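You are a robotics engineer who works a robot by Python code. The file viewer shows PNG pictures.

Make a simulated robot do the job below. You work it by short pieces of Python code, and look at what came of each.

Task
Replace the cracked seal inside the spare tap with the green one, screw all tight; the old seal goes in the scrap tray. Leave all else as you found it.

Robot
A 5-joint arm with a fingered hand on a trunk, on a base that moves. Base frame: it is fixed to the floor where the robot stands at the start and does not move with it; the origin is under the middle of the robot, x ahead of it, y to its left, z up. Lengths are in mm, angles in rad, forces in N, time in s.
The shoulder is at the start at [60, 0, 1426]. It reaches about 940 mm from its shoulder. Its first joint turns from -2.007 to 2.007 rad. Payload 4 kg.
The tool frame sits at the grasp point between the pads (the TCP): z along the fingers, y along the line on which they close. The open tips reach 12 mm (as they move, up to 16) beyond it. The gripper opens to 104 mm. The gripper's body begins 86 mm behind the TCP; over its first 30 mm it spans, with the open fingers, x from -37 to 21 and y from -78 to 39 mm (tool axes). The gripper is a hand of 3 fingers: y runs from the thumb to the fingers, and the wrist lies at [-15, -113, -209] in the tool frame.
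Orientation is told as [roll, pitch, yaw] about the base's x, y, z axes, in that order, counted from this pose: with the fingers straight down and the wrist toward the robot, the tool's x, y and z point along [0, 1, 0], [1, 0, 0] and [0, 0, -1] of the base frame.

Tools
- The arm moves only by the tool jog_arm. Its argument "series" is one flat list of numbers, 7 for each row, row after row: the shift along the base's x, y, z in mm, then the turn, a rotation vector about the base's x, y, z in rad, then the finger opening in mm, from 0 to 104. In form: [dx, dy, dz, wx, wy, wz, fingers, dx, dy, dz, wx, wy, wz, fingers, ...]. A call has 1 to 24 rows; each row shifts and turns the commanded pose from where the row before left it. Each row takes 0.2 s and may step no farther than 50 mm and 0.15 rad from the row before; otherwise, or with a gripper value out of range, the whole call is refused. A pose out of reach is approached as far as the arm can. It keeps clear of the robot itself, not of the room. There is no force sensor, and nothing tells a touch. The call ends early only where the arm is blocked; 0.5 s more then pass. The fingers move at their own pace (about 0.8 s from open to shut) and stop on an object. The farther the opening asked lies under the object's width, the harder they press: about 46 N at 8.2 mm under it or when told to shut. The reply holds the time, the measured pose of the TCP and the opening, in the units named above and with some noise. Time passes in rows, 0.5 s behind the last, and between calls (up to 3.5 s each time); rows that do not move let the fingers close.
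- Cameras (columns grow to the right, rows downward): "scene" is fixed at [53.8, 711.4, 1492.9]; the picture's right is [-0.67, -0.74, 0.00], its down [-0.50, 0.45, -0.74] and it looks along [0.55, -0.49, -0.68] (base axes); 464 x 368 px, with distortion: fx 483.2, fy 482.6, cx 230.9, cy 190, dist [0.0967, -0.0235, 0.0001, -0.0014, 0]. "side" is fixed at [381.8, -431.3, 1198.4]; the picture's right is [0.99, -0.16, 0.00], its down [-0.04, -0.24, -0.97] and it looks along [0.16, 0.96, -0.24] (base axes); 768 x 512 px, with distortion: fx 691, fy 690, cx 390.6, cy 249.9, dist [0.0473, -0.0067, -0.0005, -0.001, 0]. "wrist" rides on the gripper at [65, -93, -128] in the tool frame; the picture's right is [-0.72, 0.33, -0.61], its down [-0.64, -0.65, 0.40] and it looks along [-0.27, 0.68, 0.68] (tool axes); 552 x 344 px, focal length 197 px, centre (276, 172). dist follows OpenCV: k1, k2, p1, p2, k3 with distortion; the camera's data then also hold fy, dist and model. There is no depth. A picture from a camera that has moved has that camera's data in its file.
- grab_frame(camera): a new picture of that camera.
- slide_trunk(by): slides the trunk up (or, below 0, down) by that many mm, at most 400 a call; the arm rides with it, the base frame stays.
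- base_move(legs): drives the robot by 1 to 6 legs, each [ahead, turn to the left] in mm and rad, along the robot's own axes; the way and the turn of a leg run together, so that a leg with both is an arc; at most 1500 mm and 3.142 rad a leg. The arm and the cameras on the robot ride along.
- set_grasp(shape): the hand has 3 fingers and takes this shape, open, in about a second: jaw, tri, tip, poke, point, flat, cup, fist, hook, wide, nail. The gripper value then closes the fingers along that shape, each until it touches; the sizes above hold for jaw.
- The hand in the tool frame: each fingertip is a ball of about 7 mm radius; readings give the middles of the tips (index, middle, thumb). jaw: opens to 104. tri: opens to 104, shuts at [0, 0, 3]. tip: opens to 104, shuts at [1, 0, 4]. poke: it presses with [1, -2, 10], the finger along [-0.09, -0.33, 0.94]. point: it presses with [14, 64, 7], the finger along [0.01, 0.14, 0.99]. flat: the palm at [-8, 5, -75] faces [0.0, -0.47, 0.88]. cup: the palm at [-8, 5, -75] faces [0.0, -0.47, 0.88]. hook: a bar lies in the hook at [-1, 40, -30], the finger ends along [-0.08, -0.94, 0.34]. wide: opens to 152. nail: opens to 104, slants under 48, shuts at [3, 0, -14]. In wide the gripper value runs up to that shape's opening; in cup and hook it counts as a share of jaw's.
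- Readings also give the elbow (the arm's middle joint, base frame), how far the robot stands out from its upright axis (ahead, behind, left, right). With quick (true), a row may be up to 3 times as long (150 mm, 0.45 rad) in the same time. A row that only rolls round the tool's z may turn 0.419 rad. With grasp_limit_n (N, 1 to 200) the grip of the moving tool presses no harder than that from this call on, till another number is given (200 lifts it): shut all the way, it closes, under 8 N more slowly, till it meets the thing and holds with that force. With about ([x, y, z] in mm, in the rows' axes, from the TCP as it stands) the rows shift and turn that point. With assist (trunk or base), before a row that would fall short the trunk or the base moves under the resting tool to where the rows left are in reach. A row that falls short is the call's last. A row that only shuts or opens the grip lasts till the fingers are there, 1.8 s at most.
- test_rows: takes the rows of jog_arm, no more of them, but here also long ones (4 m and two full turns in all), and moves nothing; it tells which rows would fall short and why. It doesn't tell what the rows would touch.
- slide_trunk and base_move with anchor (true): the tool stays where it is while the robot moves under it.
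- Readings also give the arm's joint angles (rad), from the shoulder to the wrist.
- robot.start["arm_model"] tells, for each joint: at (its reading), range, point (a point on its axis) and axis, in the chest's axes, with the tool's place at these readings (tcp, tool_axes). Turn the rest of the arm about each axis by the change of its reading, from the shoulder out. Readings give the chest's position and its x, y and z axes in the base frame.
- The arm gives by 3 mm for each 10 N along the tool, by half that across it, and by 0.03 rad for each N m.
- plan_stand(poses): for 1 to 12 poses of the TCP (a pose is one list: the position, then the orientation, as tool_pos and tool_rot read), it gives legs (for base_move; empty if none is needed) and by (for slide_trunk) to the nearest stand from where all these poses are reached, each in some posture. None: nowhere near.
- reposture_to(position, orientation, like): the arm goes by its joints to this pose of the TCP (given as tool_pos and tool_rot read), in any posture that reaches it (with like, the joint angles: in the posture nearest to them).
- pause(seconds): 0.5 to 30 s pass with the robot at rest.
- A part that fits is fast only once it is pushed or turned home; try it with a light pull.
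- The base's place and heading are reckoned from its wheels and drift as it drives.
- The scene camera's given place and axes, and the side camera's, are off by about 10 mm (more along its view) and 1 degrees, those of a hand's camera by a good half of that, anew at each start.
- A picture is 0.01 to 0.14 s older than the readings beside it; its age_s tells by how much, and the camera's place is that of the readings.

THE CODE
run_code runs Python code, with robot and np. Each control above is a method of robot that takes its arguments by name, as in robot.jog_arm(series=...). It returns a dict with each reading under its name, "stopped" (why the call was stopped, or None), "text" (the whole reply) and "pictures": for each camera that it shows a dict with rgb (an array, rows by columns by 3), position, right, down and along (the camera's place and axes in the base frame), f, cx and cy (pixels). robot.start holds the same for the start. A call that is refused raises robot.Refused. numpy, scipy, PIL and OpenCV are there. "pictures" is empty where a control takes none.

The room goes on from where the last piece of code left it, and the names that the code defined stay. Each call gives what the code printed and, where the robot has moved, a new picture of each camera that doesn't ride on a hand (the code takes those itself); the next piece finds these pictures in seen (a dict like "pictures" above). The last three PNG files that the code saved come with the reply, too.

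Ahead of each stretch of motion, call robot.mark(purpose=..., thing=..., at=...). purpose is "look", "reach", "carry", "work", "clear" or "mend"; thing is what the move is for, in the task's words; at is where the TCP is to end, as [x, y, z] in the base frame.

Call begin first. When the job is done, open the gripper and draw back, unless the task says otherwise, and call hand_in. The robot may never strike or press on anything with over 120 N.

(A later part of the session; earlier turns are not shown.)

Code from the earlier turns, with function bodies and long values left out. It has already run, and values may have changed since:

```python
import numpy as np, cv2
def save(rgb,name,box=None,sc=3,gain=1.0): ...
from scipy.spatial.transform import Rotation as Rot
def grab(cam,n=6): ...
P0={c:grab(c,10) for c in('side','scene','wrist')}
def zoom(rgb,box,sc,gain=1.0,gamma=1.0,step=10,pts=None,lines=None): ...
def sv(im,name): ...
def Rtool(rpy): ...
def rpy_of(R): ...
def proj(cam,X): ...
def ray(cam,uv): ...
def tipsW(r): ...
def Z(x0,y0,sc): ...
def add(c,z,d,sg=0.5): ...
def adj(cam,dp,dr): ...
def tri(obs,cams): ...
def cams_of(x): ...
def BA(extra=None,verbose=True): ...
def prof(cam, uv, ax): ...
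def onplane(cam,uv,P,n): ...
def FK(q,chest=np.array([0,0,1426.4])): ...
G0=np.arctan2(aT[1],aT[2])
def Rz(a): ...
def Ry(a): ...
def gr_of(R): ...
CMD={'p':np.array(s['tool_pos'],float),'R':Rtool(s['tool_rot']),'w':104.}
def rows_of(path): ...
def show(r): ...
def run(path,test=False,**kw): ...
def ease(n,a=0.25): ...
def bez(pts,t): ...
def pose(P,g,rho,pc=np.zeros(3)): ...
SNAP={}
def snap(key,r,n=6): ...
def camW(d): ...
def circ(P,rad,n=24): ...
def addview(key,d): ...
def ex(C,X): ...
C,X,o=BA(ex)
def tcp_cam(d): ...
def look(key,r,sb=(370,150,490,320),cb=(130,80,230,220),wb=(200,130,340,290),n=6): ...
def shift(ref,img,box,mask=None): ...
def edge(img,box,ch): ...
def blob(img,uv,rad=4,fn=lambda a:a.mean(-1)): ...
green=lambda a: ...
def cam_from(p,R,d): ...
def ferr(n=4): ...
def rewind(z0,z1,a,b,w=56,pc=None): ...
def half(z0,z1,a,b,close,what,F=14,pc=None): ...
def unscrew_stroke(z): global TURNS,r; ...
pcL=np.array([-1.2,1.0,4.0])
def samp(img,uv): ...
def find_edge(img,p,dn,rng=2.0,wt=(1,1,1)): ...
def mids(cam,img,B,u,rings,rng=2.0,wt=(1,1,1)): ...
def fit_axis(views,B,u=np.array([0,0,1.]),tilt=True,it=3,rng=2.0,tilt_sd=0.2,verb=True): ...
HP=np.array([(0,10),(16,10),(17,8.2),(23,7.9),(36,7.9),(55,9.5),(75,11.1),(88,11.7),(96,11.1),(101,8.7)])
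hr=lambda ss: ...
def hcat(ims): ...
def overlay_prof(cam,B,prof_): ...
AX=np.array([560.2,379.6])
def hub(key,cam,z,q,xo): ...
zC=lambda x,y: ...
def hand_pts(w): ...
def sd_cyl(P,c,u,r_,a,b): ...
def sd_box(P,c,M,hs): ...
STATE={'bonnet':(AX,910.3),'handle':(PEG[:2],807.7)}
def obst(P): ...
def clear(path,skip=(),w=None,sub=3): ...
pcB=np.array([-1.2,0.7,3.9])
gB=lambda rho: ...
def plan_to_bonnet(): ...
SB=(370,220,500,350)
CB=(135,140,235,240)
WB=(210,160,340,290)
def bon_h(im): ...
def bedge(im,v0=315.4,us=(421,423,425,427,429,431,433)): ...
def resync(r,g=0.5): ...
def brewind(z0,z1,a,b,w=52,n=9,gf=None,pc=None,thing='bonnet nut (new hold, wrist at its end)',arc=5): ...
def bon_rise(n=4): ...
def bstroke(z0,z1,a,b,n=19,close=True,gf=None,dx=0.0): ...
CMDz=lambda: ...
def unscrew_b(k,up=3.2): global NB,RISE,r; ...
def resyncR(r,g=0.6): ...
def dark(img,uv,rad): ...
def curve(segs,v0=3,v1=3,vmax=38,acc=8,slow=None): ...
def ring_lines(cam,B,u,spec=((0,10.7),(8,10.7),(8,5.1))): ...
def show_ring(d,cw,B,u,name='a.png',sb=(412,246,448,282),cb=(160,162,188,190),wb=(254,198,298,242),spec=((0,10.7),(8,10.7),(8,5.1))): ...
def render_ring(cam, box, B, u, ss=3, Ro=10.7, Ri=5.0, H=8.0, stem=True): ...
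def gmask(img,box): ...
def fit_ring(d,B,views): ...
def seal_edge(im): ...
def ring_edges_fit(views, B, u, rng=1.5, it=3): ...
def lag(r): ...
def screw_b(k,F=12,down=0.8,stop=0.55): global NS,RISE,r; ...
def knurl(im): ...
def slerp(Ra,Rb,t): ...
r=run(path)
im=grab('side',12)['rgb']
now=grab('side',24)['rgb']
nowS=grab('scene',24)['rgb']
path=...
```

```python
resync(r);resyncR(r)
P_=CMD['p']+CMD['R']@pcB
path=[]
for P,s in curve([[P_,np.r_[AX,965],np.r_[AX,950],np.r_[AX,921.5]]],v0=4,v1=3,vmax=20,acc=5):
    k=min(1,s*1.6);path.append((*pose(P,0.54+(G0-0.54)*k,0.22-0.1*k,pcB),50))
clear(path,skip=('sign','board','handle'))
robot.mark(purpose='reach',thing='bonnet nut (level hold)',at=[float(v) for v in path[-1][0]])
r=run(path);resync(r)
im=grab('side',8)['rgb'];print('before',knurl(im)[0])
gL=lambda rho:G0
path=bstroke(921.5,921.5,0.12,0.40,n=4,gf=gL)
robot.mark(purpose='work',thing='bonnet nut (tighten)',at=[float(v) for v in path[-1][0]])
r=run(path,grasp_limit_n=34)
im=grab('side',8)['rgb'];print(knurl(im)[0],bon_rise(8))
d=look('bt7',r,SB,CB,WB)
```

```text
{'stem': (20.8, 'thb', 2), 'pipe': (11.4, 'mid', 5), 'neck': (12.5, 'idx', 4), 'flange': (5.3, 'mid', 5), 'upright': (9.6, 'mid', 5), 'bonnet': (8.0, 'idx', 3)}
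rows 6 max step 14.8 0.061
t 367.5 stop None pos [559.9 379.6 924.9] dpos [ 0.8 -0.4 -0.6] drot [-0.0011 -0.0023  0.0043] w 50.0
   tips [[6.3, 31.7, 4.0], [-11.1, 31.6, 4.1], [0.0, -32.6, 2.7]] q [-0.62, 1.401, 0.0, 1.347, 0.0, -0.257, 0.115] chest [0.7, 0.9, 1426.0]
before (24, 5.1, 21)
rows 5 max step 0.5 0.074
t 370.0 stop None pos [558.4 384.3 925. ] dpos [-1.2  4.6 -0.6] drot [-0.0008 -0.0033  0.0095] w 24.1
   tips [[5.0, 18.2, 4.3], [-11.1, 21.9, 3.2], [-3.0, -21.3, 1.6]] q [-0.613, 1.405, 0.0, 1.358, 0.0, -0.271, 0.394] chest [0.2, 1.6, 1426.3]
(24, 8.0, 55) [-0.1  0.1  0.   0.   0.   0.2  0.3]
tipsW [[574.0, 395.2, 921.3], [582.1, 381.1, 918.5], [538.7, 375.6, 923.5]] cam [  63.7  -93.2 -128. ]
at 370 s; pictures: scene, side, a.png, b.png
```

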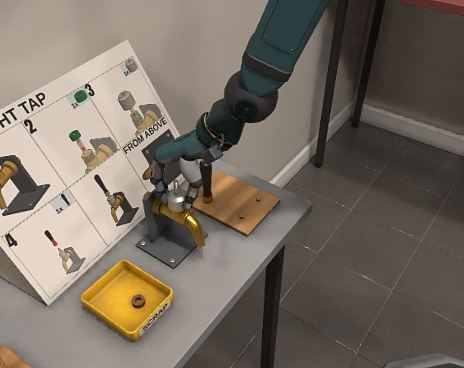

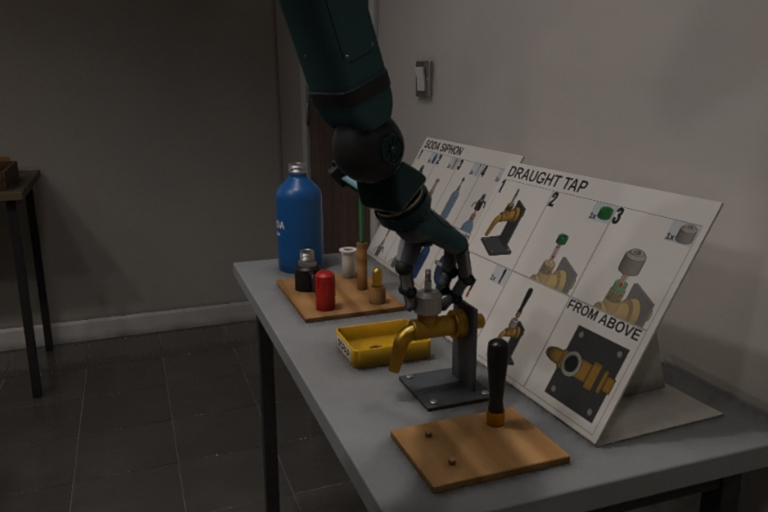

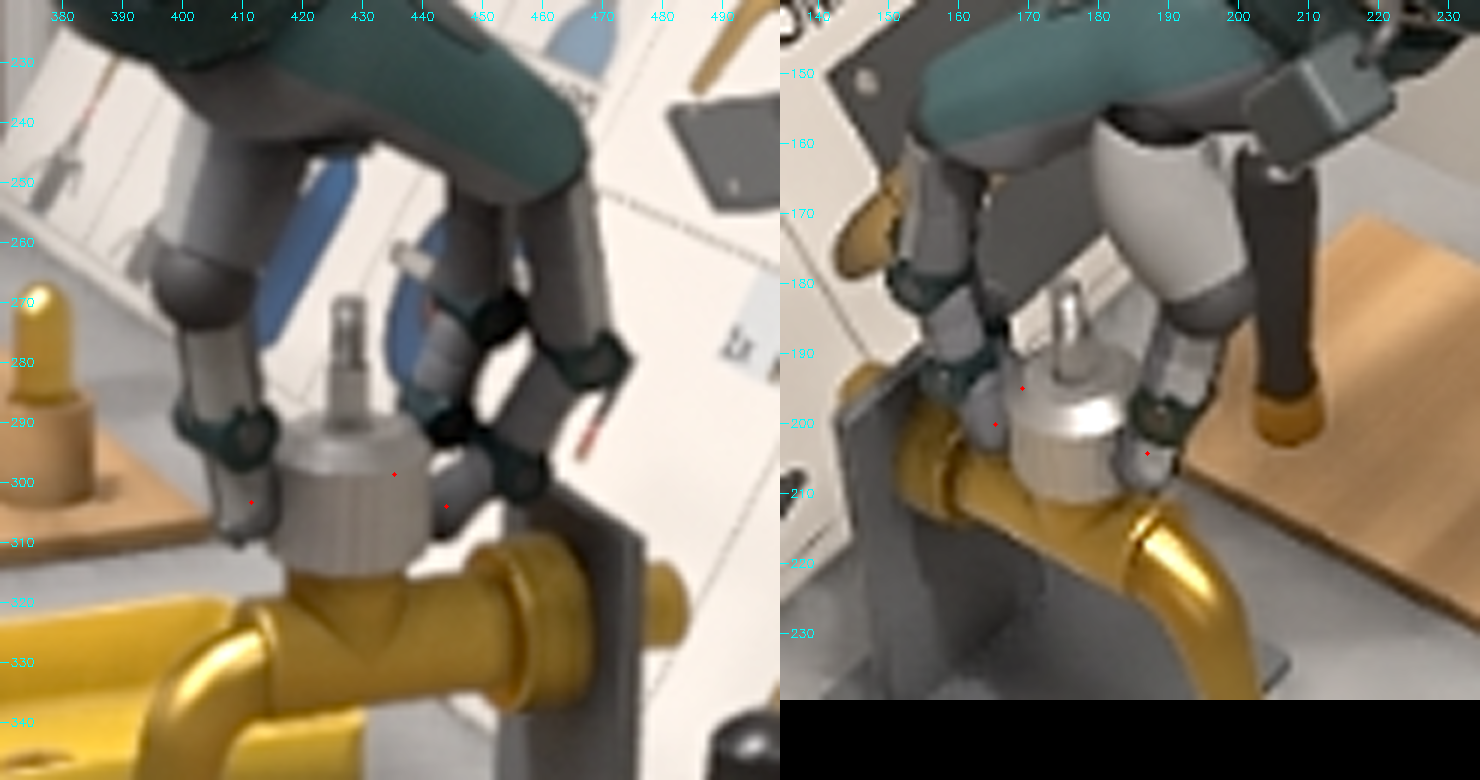

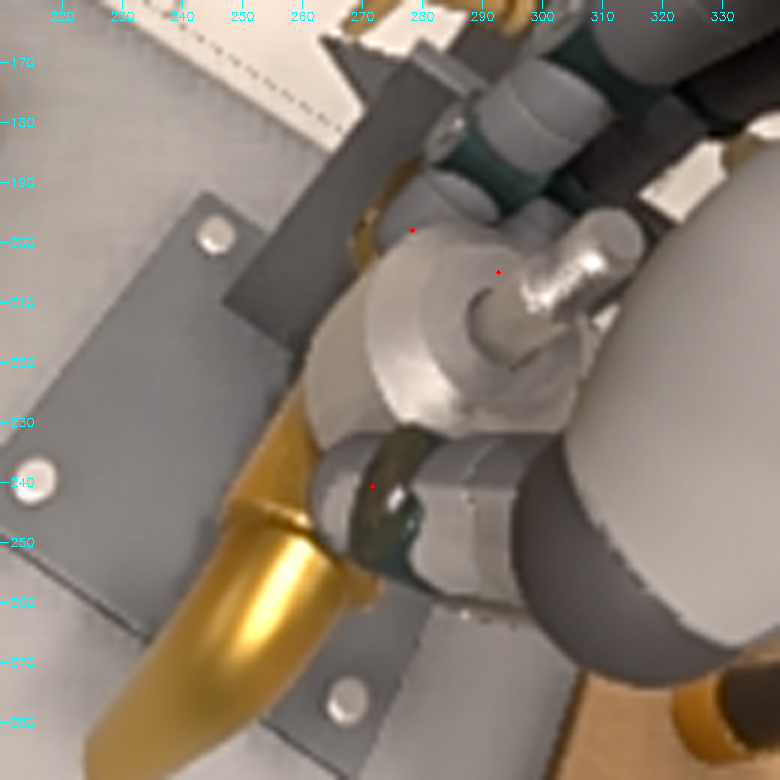

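```python
path=[]
for t in ease(3,0.3):
    rho=0.40+0.16*t;path.append((*pose(np.r_[AX+[0,-1.0*t],921.5],G0,rho,pcB),0))
robot.mark(purpose='work',thing='bonnet nut (tighten)',at=[float(v) for v in path[-1][0]])
r=run(path,grasp_limit_n=34)
im=grab('side',12)['rgb'];print(knurl(im)[0],bon_rise(8))
d=look('bt8',r,SB,CB,WB)
```

```text
rows 3 max step 0.5 0.069
t 371.0 stop None pos [558.9 382.5 926.1] dpos [-0.9  4.1  0.5] drot [ 0.0008 -0.0064  0.0054] w 24.1
   tips [[5.0, 18.2, 4.3], [-11.1, 21.9, 3.2], [-4.5, -21.8, 2.3]] q [-0.604, 1.407, 0.0, 1.37, 0.0, -0.286, 0.557] chest [0.4, 1.5, 1426.3]
(24, 8.4, 68) [0.  0.1 0.1 0.1 0.1 0.2 0.3]
tipsW [[575.7, 391.5, 922.4], [581.6, 376.6, 918.1], [537.8, 375.4, 923.9]] cam [  64.   -92.8 -128. ]
at 371 s; pictures: scene, side, a.png, b.png
```

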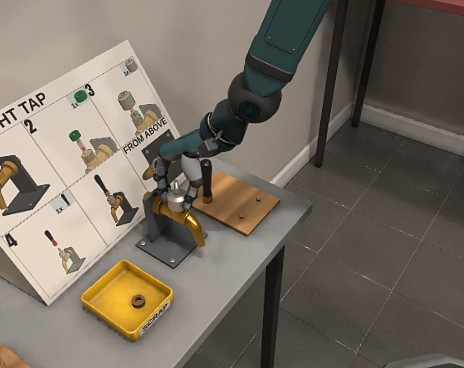

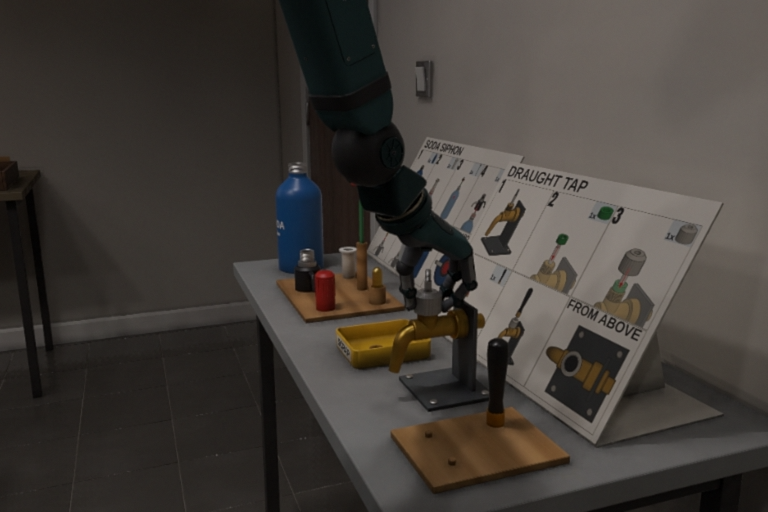

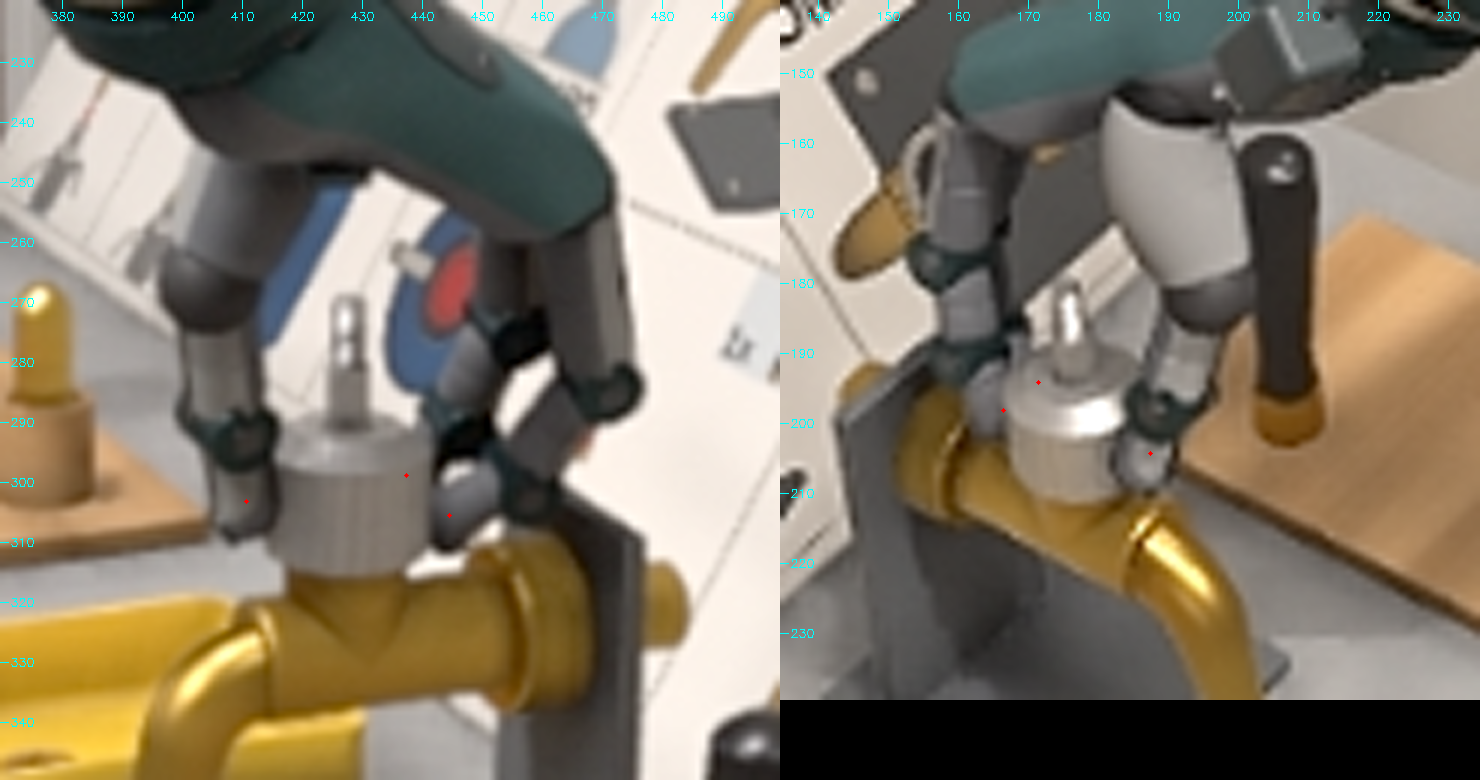

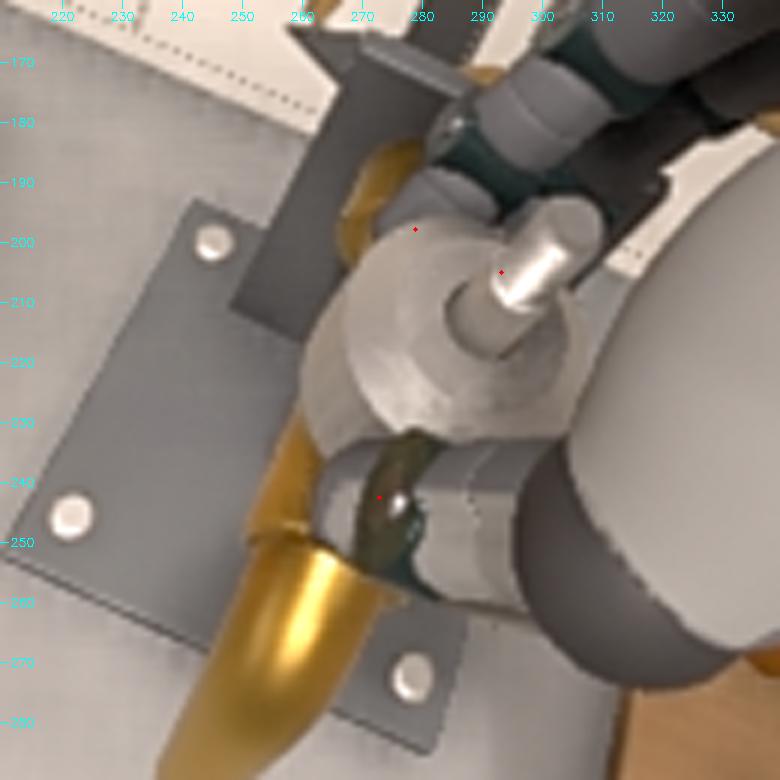

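```python
HG=np.array([618.0,270.2,888.7])
P_=np.r_[AX+[0,0],921.5]
path=[(*pose(np.r_[AX+[0,0.5],921.5],G0,0.54,pcB),50)]
segs=[[P_,np.r_[AX,960],np.r_[AX,985],np.r_[AX+[14,-30],985]],[np.r_[AX+[14,-30],985],np.r_[AX+[28,-60],985],np.r_[HG[:2],975],np.r_[HG[:2],925]]]
for P,s in curve(segs,v0=4,v1=8,vmax=32,acc=6):
    k=np.clip((s-0.05)/0.6,0,1);k=k*k*(3-2*k)
    path.append((*pose(P,G0,0.54*(1-k),pcB+(pcL-pcB)*k),50 if s<0.5 else 46))
clear(path[1:],w=48)
run(path,test=True)
robot.mark(purpose='clear',thing='bonnet nut',at=[float(v) for v in path[4][0]])
print(len(path),[np.round(p[0]).tolist() for p in path])
```

```text
{'stem': (19.7, 'thb', 2), 'pipe': (15.9, 'mid', 0), 'neck': (11.5, 'thb', 0), 'flange': (10.2, 'mid', 0), 'upright': (12.8, 'mid', 0), 'sign': (95.4, 'mid', 9), 'board': (108.7, 'mid', 0), 'handle': (16.7, 'idx', 9), 'bonnet': (7.0, 'thb', 1)}
rows 11 max step 31.4 0.165
every row is in reach
fingertips at the last pose, as now bent (base frame): [[631.0, 283.0, 926.0], [641.0, 270.0, 927.0], [599.0, 259.0, 928.0]]
11 [[560.0, 380.0, 926.0], [560.0, 379.0, 933.0], [560.0, 379.0, 946.0], [561.0, 378.0, 965.0], [566.0, 366.0, 985.0], [578.0, 339.0, 989.0], [593.0, 312.0, 983.0], [606.0, 290.0, 971.0], [613.0, 277.0, 955.0], [616.0, 272.0, 940.0], [617.0, 271.0, 929.0]]
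at 371 s; pictures: scene, side
```

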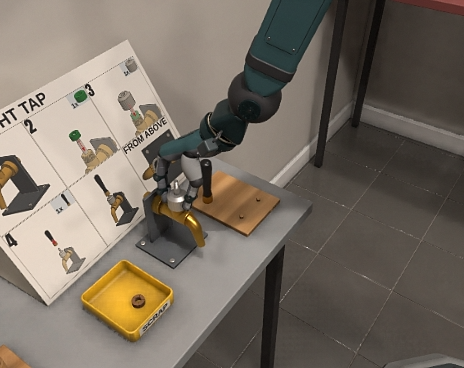

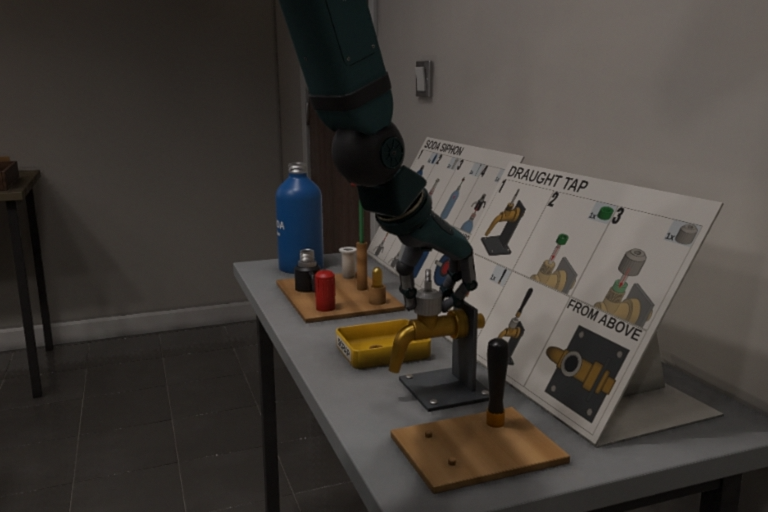

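```python
sd=grab('side',8);sc=grab('scene',8)
views=[(C['side'],sd['rgb'],hr([5,9,25,35,45,55,65,75,85,92])),(C['scene'],sc['rgb'],hr([5,9,25,35,45,55,65,75,85,92]))]
B,u,M=fit_axis(views,[618.6,269.9,807.7]);print('at grip',B+81*u)
views=[(C['side'],SNAP['peg2']['side']['rgb'],hr([5,9,25,35,45,55,65])),(C['scene'],SNAP['peg2']['scene']['rgb'],hr([5,9,25,35,45,55]))]
B2,u2,M=fit_axis(views,[618.6,269.9,807.7]);print('at grip (peg2)',B2+81*u2)
print(HP)
for k in('peg0','peg1','peg2'): print(k,SNAP[k]['r']['tool_pos'],SNAP[k]['r']['fingertips'],np.round(tipsW(SNAP[k]['r']),1).tolist())
```

```text
base [618.69 270.   807.7 ] tilt deg [-0.68 -0.66] rms 0.38
at grip [617.73722348 269.06640162 888.68894176]
base [618.13 271.43 807.7 ] tilt deg [-0.78 -1.35] rms 0.31
at grip (peg2) [617.02313339 269.52968222 888.67010828]
[[  0.   10. ]
 [ 16.   10. ]
 [ 17.    8.2]
 [ 23.    7.9]
 [ 36.    7.9]
 [ 55.    9.5]
 [ 75.   11.1]
 [ 88.   11.7]
 [ 96.   11.1]
 [101.    8.7]]
peg0 [617.5, 269.3, 915.1] [[6.0, 14.0, 4.1], [-10.3, 14.5, 4.4], [0.6, -17.5, 2.9]] [[627.7, 280.6, 910.9], [635.0, 266.0, 910.7], [601.3, 262.5, 912.3]]
peg1 [616.0, 270.2, 899.9] [[6.0, 14.0, 4.1], [-10.3, 14.5, 4.4], [0.6, -17.5, 2.9]] [[626.2, 281.5, 895.7], [633.5, 266.9, 895.5], [599.8, 263.4, 897.1]]
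peg2 [614.9, 272.1, 892.4] [[6.0, 14.0, 4.1], [-10.3, 14.5, 4.4], [0.6, -17.5, 2.9]] [[625.1, 283.4, 888.3], [632.4, 268.8, 888.0], [598.8, 265.3, 889.5]]
at 371 s; pictures: none, as the robot has not moved
```

```python
HG=np.array([618.1,269.7,888.7])
P_=np.r_[AX,921.5]
path=[(*pose(np.r_[AX+[0,0.5],921.5],G0,0.55,pcB),50)]
segs=[[P_,np.r_[AX,960],np.r_[AX,985],np.r_[AX+[14,-30],985]],[np.r_[AX+[14,-30],985],np.r_[AX+[28,-60],985],np.r_[HG[:2],975],np.r_[HG[:2],925]],[np.r_[HG[:2],925],HG]]
cv=curve(segs,v0=4,v1=3,vmax=30,acc=6);n=len(cv)
for i,(P,s) in enumerate(cv):
    k=np.clip((i+0.5)/(n-3),0,1);k=k*k*(3-2*k)
    path.append((*pose(P,G0,0.55*(1-k),pcB+(pcL-pcB)*k),50 if s<0.5 else 46))
clear(path[1:],w=46)
robot.mark(purpose='clear',thing='bonnet nut',at=[float(v) for v in path[0][0]])
r=run(path[:1]);resync(r,0.3)
robot.mark(purpose='reach',thing='tap handle',at=[float(v) for v in path[-1][0]])
r=run(path[1:])
PSB=(440,290,560,440);PCB=(160,100,260,220)
d=look('h0',r,PSB,PCB)
print(knurl(d['side']['rgb'])[0],bon_rise(8))
```

```text
{'stem': (18.7, 'thb', 2), 'pipe': (16.0, 'mid', 0), 'neck': (10.5, 'thb', 0), 'flange': (10.4, 'mid', 0), 'upright': (13.2, 'mid', 0), 'sign': (77.9, 'mid', 11), 'board': (73.8, 'mid', 11), 'handle': (10.9, 'idx', 11), 'bonnet': (6.0, 'thb', 1)}
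rows 1 max step 1.5 0.012
t 371.7 stop None pos [558.5 381.  925.5] dpos [-1.3  1.1 -0.1] drot [-0.0023  0.0027 -0.0015] w 33.6
   tips [[5.0, 23.3, 4.2], [-10.9, 26.0, 4.2], [-5.1, -24.8, 2.9]] q [-0.6, 1.403, 0.0, 1.37, 0.0, -0.274, 0.552] chest [-0.5, 0.3, 1426.6]
rows 12 max step 29.6 0.068
t 374.5 stop None pos [618.4 269.1 893.1] dpos [ 1.7 -1.3  0.4] drot [-0.0018 -0.0008  0.001 ] w 45.1
   tips [[5.5, 29.9, 3.9], [-11.1, 30.2, 4.3], [0.1, -30.9, 3.0]] q [-0.428, 1.485, 0.0, 1.283, 0.0, -0.272, -0.002] chest [-0.4, 0.3, 1426.6]
tipsW [[643.3, 286.5, 889.2], [650.5, 271.6, 888.8], [590.3, 256.3, 890.1]] cam [  65.5  -93.5 -126.2]
(24, 14.3, 50) [ 0.   0.  -0.1  0.  -0.1  0.   0. ]
at 375 s; pictures: scene, side, a.png, b.png
```

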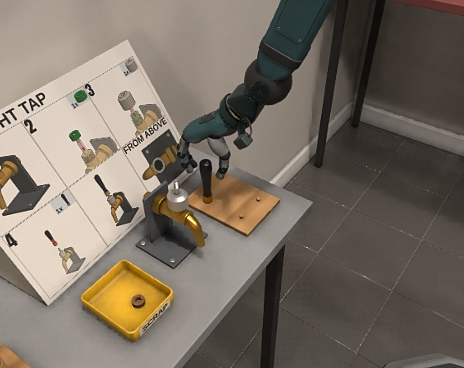

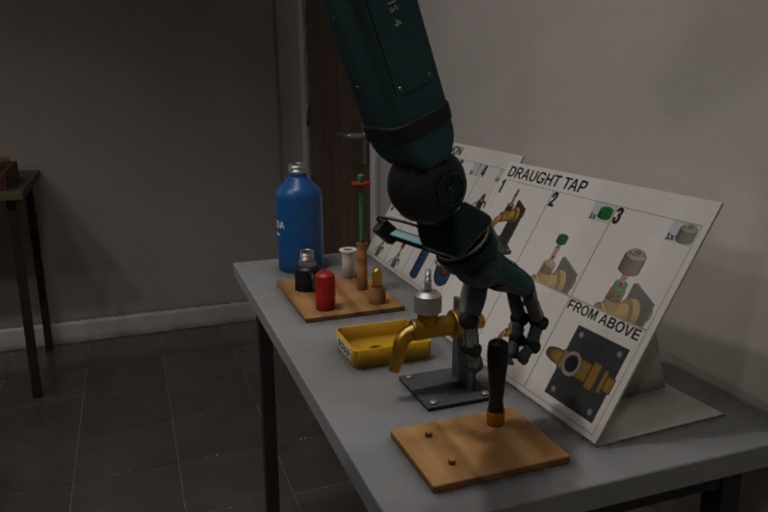

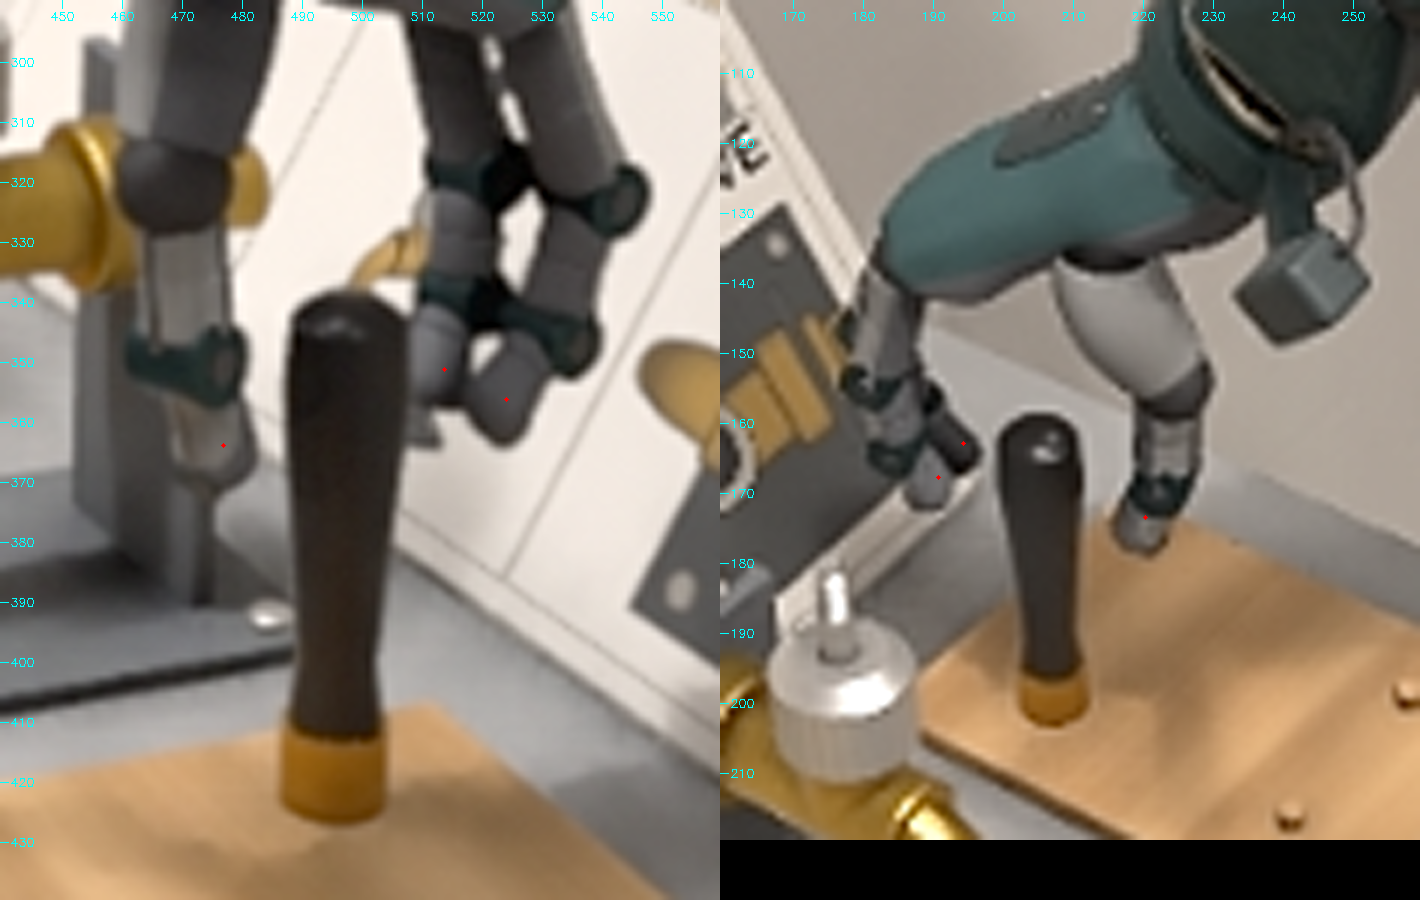

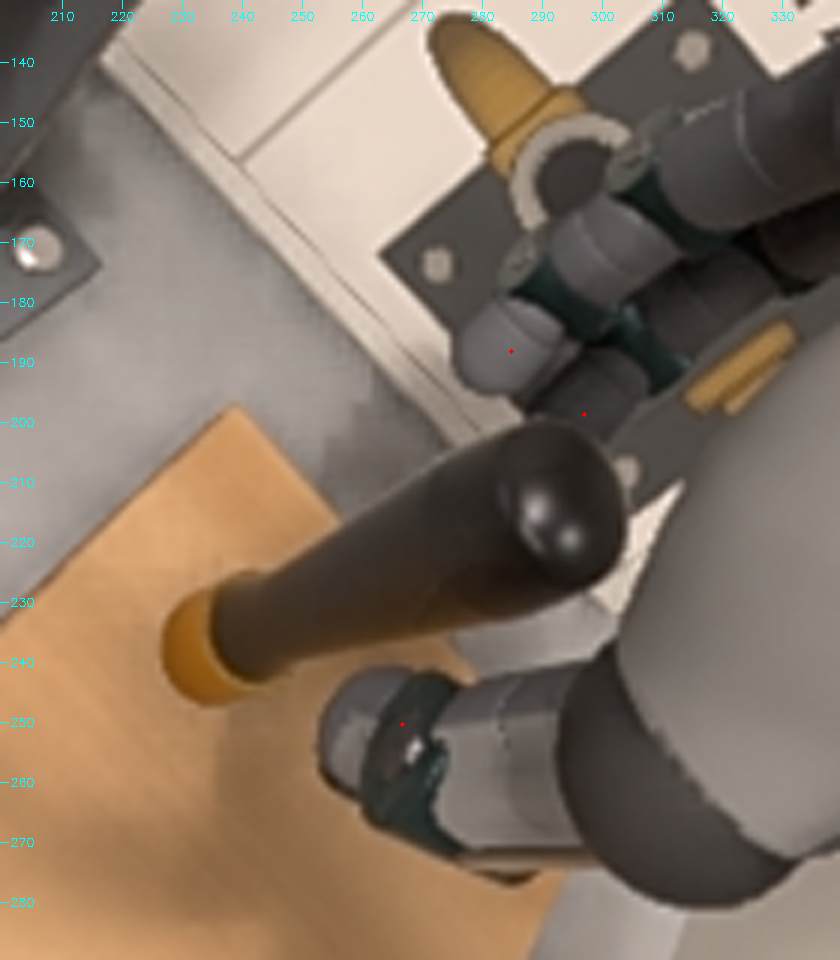

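```python
resync(r,0.5)
robot.mark(purpose='reach',thing='tap handle',at=[float(v) for v in pose(HG,G0,0,pcL)[0]])
r=run([(*pose(HG,G0,0,pcL),0)],grasp_limit_n=16)
sd=grab('side',6);sc=grab('scene',6)
views=[(C['side'],sd['rgb'],hr([5,9,25,35,45,55,62])),(C['scene'],sc['rgb'],hr([5,9,25,35,45,55]))]
B,u,M=fit_axis(views,[618.6,269.9,807.7])
if 17<r['width']<24:
    STATE['handle']=None
    END=np.r_[AX,1056.]
    segs=[[HG,HG+[0,0,30]],[HG+[0,0,30],HG+[0,0,120],np.r_[HG[:2]*0.7+AX*0.3,1075],np.r_[AX*0.8+HG[:2]*0.2,1072]],[np.r_[AX*0.8+HG[:2]*0.2,1072],np.r_[AX*0.94+HG[:2]*0.06,1071],np.r_[AX,1066],END]]
    cv=curve(segs,v0=3,v1=3,vmax=30,acc=5,slow=lambda p:9 if p[2]<HG[2]+18 else 99)
    path=[(*pose(P,G0,0,pcL),0) for P,s in cv]
    print([np.round(P-[0,0,81]).tolist() for P,s in cv])
    clear(path,w=20);run(path,test=True)
```

```text
rows 1 max step 1.1 0.0
t 375.2 stop None pos [615.5 270.4 892.5] dpos [-1.2  0.  -0.2] drot [ 0.0008 -0.0018  0.001 ] w 28.6
   tips [[5.4, 22.0, 4.1], [-11.4, 21.0, 4.2], [0.6, -24.0, 3.1]] q [-0.428, 1.484, 0.0, 1.288, 0.0, -0.278, 0.0] chest [-0.5, 0.2, 1426.6]
base [618.56 269.89 807.7 ] tilt deg [-0.48 -0.22] rms 0.23
at 376 s; pictures: scene, side
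```

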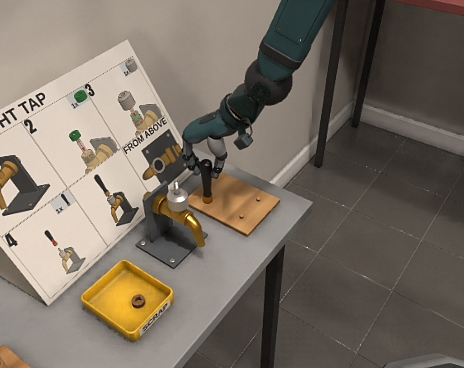

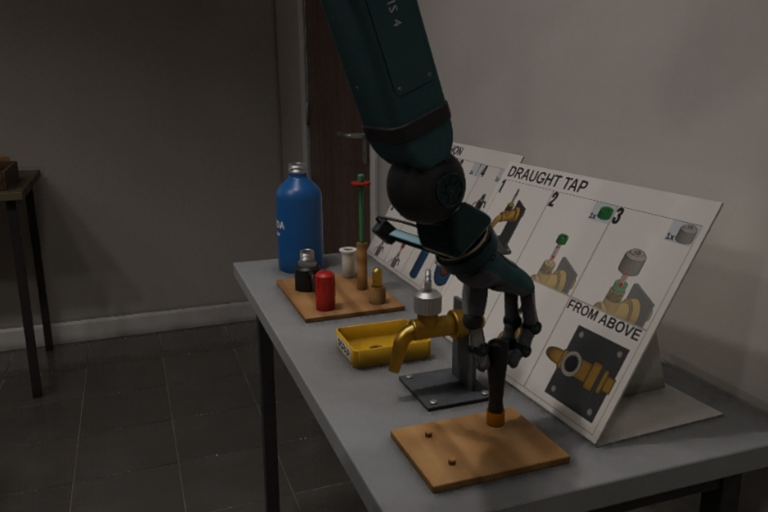

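```python
r=run([(CMD['p'],CMD['R'],0)],grasp_limit_n=16)
d=look('h1',r,PSB,PCB)
views=[(C['side'],d['side']['rgb'],hr([5,9,25,35,45,55,62])),(C['scene'],d['scene']['rgb'],hr([5,9,25,35,45,55]))]
B,u,M=fit_axis(views,[618.6,269.9,807.7])
STATE['handle']=None
END=np.r_[AX,1055.]
segs=[[HG,HG+[0,0,30]],[HG+[0,0,30],HG+[0,0,120],np.r_[HG[:2]*0.7+AX*0.3,1072],np.r_[AX*0.8+HG[:2]*0.2,1069]],[np.r_[AX*0.8+HG[:2]*0.2,1069],np.r_[AX*0.94+HG[:2]*0.06,1068],np.r_[AX,1064],END]]
cv=curve(segs,v0=3,v1=3,vmax=30,acc=5,slow=lambda p:9 if p[2]<HG[2]+18 else 99)
path=[(*pose(P,G0,0,pcL),0) for P,s in cv]
print([np.round(P-[0,0,81]).tolist() for P,s in cv])
clear(path,w=20)
if 12<r['width']<24 and np.degrees(np.linalg.norm(u[:2]))<3:
    robot.mark(purpose='carry',thing='tap handle',at=[float(v) for v in path[-1][0]])
    r=run(path)
    d=look('h2',r)
    views=[(C['side'],d['side']['rgb'],hr([5,9,25,35,45,55,62])),(C['scene'],d['scene']['rgb'],hr([5,9,25,35,45,55]))]
    B,u,M=fit_axis(views,np.r_[AX,974.],rng=3);print(ferr())
```

```text
rows 1 max step 0.0 0.0
t 376.2 stop None pos [616.5 270.6 892.6] dpos [-0.2  0.2 -0.1] drot [ 0.0008 -0.0018  0.001 ] w 14.9
   tips [[6.6, 13.1, 3.5], [-11.1, 13.3, 4.0], [0.2, -17.2, 2.6]] q [-0.428, 1.485, 0.0, 1.285, 0.0, -0.276, 0.0] chest [-0.5, 0.3, 1426.6]
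tipsW [[625.7, 282.1, 889.1], [633.2, 266.0, 888.6], [600.8, 263.6, 890.0]] cam [  64.2  -92.2 -127.3]
base [618.47 269.71 807.7 ] tilt deg [-0.27 -0.17] rms 0.25
[[618.0, 270.0, 813.0], [618.0, 270.0, 822.0], [618.0, 270.0, 831.0], [618.0, 270.0, 845.0], [618.0, 271.0, 863.0], [616.0, 273.0, 886.0], [613.0, 279.0, 913.0], [608.0, 289.0, 939.0], [600.0, 304.0, 963.0], [590.0, 323.0, 980.0], [579.0, 343.0, 987.0], [571.0, 360.0, 988.0], [564.0, 372.0, 985.0], [561.0, 379.0, 979.0], [560.0, 380.0, 974.0]]
{'stem': (83.1, 'mid', 14), 'pipe': (88.6, 'idx', 0), 'neck': (98.8, 'idx', 4), 'flange': (81.7, 'idx', 0), 'upright': (66.2, 'idx', 0), 'sign': (88.6, 'mid', 0), 'board': (79.1, 'mid', 0), 'bonnet': (93.7, 'idx', 5)}
rows 15 max step 28.9 0.036
t 379.6 stop None pos [ 558.2  381.4 1058.5] dpos [-0.5  1.4 -0.5] drot [-0.0006  0.0008 -0.0003] w 14.5
   tips [[6.6, 13.1, 3.5], [-11.1, 13.3, 4.0], [0.2, -17.2, 2.6]] q [-0.628, 1.049, 0.0, 1.597, 0.0, -0.15, 0.0] chest [-0.5, 0.4, 1426.6]
tipsW [[564.9, 394.4, 1055.0], [575.5, 380.2, 1054.5], [544.2, 371.5, 1055.9]] cam [  63.8  -92.8 -128.5]
base [559.15 380.37 974.  ] tilt deg [ 0.48 -0.84] rms 0.5
[  1.   -14.74]
at 380 s; pictures: scene, side, a.png, b.png
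```

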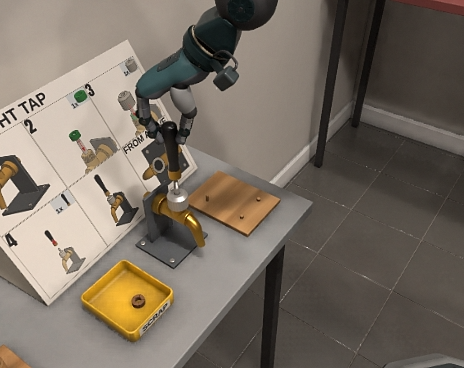

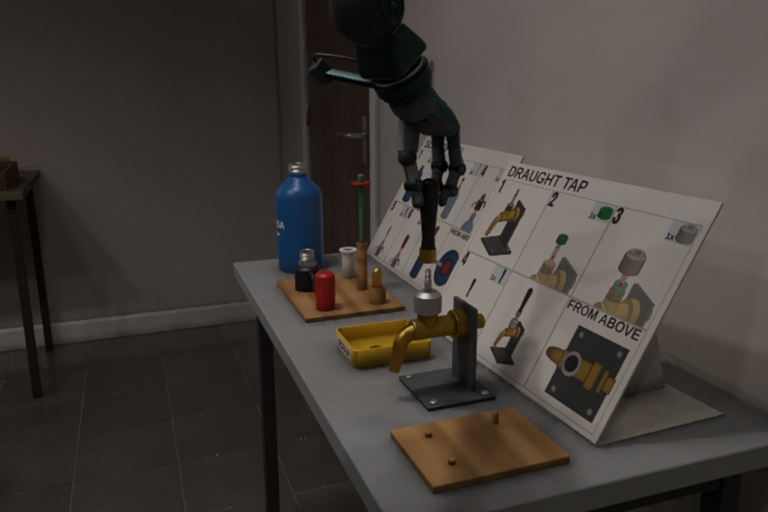

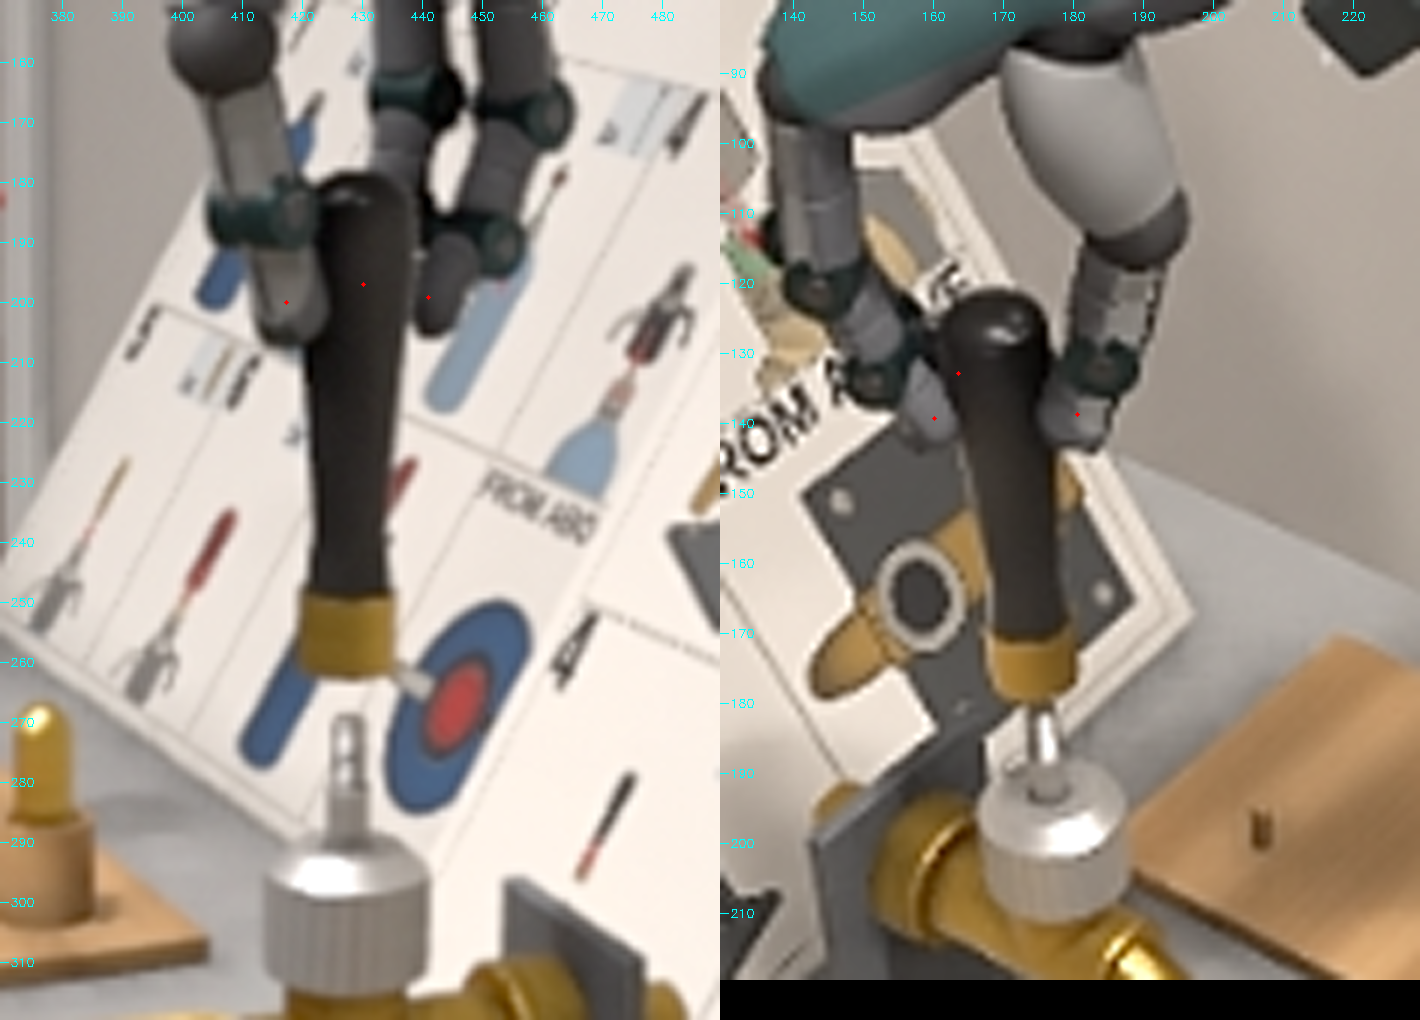

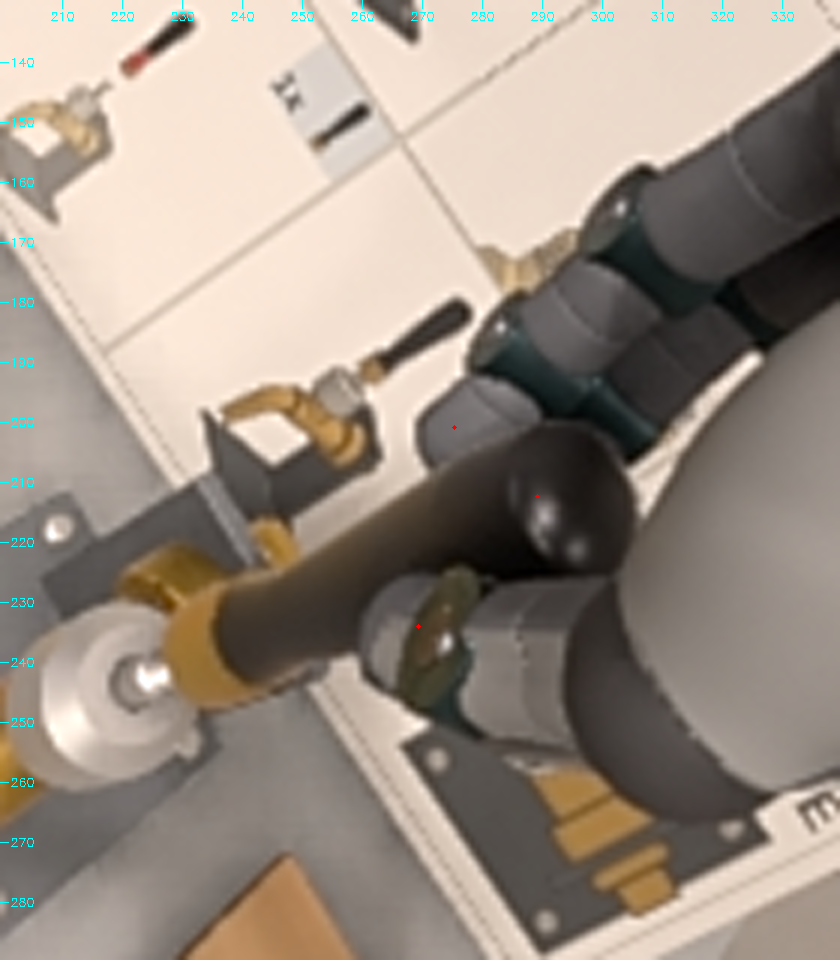

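```python
sd=grab('side',12)['rgb'];sc=grab('scene',12)['rgb']
def rep(cam,img,B,u,rings,rng=1.6):
    out=[]
    for m in mids(cam,img,np.array(B,float),u,rings,rng):
        e=(m[1]-proj(cam,np.array(B,float)+m[0]*u)[0])@m[2]
        out.append((m[0],round(float(e),2),round(float(m[3]),1)))
    return out
ez_=np.array([0,0,1.])
rings=hr([3,6,9,12,24,30,36,45,55,62])
for nm,cam,img,ref in(('side',C['side'],sd,P0['side']['rgb']),('scene',C['scene'],sc,P0['scene']['rgb'])):
    print(nm,'now',rep(cam,img,np.r_[AX,974.],ez_,rings))
    print(nm,'ref',rep(cam,ref,np.r_[AX,951.],ez_,rings))
    print(nm,'stud',rep(cam,img,np.r_[AX,940.],ez_,[(4,4.4),(7,4.4),(9,4.4),(14,3.3),(18,3.3),(21,3.3)]))
    a=proj(cam,[np.r_[AX,974.],np.r_[AX+[1,0],974.],np.r_[AX+[0,1],974.]]);print('   d/dx,d/dy',np.round(a[1]-a[0],2),np.round(a[2]-a[0],2), 'dn',np.round(mids(cam,img,np.r_[AX,974.],ez_,rings[:1])[0][2],2))
pts=np.array([np.r_[AX,z] for z in range(940,1080,10)])
sv(np.hstack([zoom(sd,(405,170,455,300),8,1.8,0.7,pts=proj(C['side'],pts)),zoom(sc,(150,110,200,214),10,1.1,0.8,pts=proj(C['scene'],pts))]),'a.png')
```

```text
side now [(3, -0.13, 1.2), (6, 0.78, 0.5), (9, 0.94, 1.0), (12, 0.94, 0.4), (24, 0.63, 0.9), (30, 0.17, 0.5), (36, 0.25, 0.2), (45, 0.72, -0.5), (55, 0.36, -0.5), (62, 0.48, -0.1)]
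side ref [(3, -0.09, 0.6), (6, -0.08, 0.6), (9, -0.22, 0.8), (12, -0.25, 0.6), (24, 0.33, 0.8), (30, 0.09, -0.1), (36, 0.8, 1.3), (45, 0.2, 0.2), (55, 0.13, -0.2), (62, 0.32, 0.2)]
side stud [(4, 0.17, 0.2), (7, 0.18, 0.2), (9, 0.19, 0.3), (14, 0.33, 0.9), (18, 0.3, 0.8), (21, 0.35, 0.8)]
   d/dx,d/dy [ 0.78 -0.03] [-0.17 -0.21] dn [-1.   -0.01]
scene now [(3, 0.02, 0.4), (6, 0.24, 0.9), (9, -0.42, 2.0), (12, 0.4, 0.0), (24, -0.17, 0.2), (30, -0.34, -0.3), (36, -0.21, 0.5), (45, 0.01, -0.1), (55, -0.49, -0.8), (62, -1.26, 0.5)]
scene ref [(3, 0.27, 0.5), (6, -0.29, 1.1), (9, 0.45, 1.3), (12, 0.32, 0.8), (24, -0.48, -0.5), (30, -1.22, 0.4), (36, -0.21, -0.6), (45, -0.19, -0.6), (55, 0.12, -0.4), (62, -0.02, -0.4)]
scene stud [(4, 0.53, 1.6), (7, 1.42, 0.2), (9, -0.2, -2.7), (14, -0.49, -1.8), (18, -0.32, -2.2), (21, -0.37, -2.2)]
   d/dx,d/dy [-0.37 -0.29] [-0.49  0.27] dn [-0.99  0.11]
at 380 s; pictures: a.png
```

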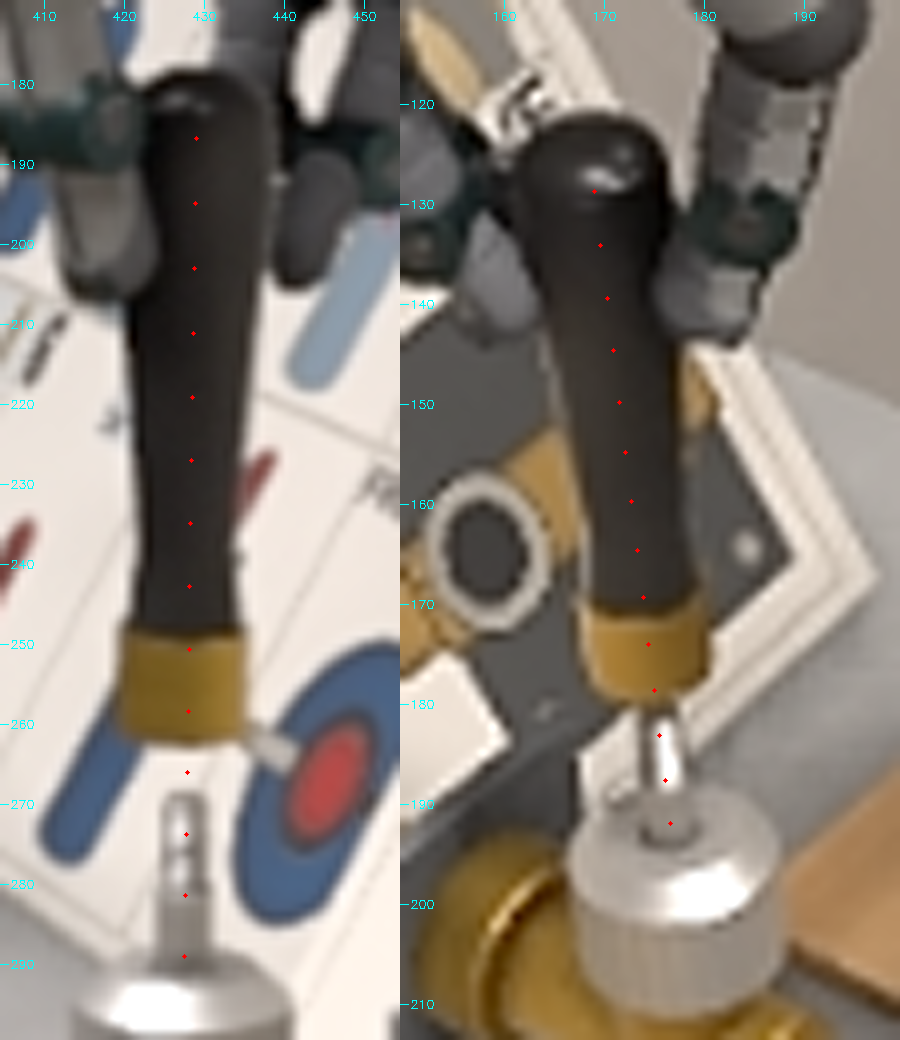

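```python
OFF=np.array([0.75,-0.55])
path=[(*pose(np.r_[AX+OFF*f,z],G0,0,pcL),0) for f,z in((0.7,1052.5),(1,1049),(1,1046),(1,1043.5),(1,1042))]
robot.mark(purpose='carry',thing='tap handle',at=[float(v) for v in path[-1][0]])
r=run(path);print('lag',lag(r),'ferr',ferr(6))
d=look('h3',r)
print(rep(C['side'],d['side']['rgb'],np.r_[AX,961.],ez_,rings));print(rep(C['scene'],d['scene']['rgb'],np.r_[AX,961.],ez_,rings))
```

```text
rows 5 max step 3.5 0.001
t 381.1 stop None pos [ 558.7  380.4 1044.4] dpos [-0.7  1.  -1.6] drot [ 0.0006 -0.0008  0.0011] w 14.5
   tips [[6.6, 13.1, 3.5], [-11.1, 13.3, 4.0], [0.2, -17.2, 2.6]] q [-0.627, 1.079, 0.0, 1.587, 0.0, -0.169, 0.0] chest [-0.4, 0.4, 1426.6]
lag -1.5999999999871761 ferr [ 0.37 -8.85]
tipsW [[565.4, 393.4, 1040.9], [576.0, 379.2, 1040.4], [544.7, 370.5, 1041.8]] cam [  64.   -93.9 -129.6]
[(3, 0.01, 0.6), (6, 0.22, 0.9), (9, 0.16, 0.7), (12, 0.25, 0.1), (24, 0.73, 1.5), (30, 0.27, -0.1), (36, 0.26, -0.2), (45, 0.3, 0.1), (55, -0.58, 1.2), (62, 0.45, 0.0)]
[(3, -0.23, 0.1), (6, -0.1, 0.6), (9, -0.15, 0.8), (12, -0.23, 0.8), (24, -0.63, -0.0), (30, -0.74, -0.8), (36, -0.82, -0.6), (45, -0.8, -0.3), (55, -0.73, -0.4), (62, -0.73, -0.6)]
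at 381 s; pictures: scene, side, a.png, b.png
```

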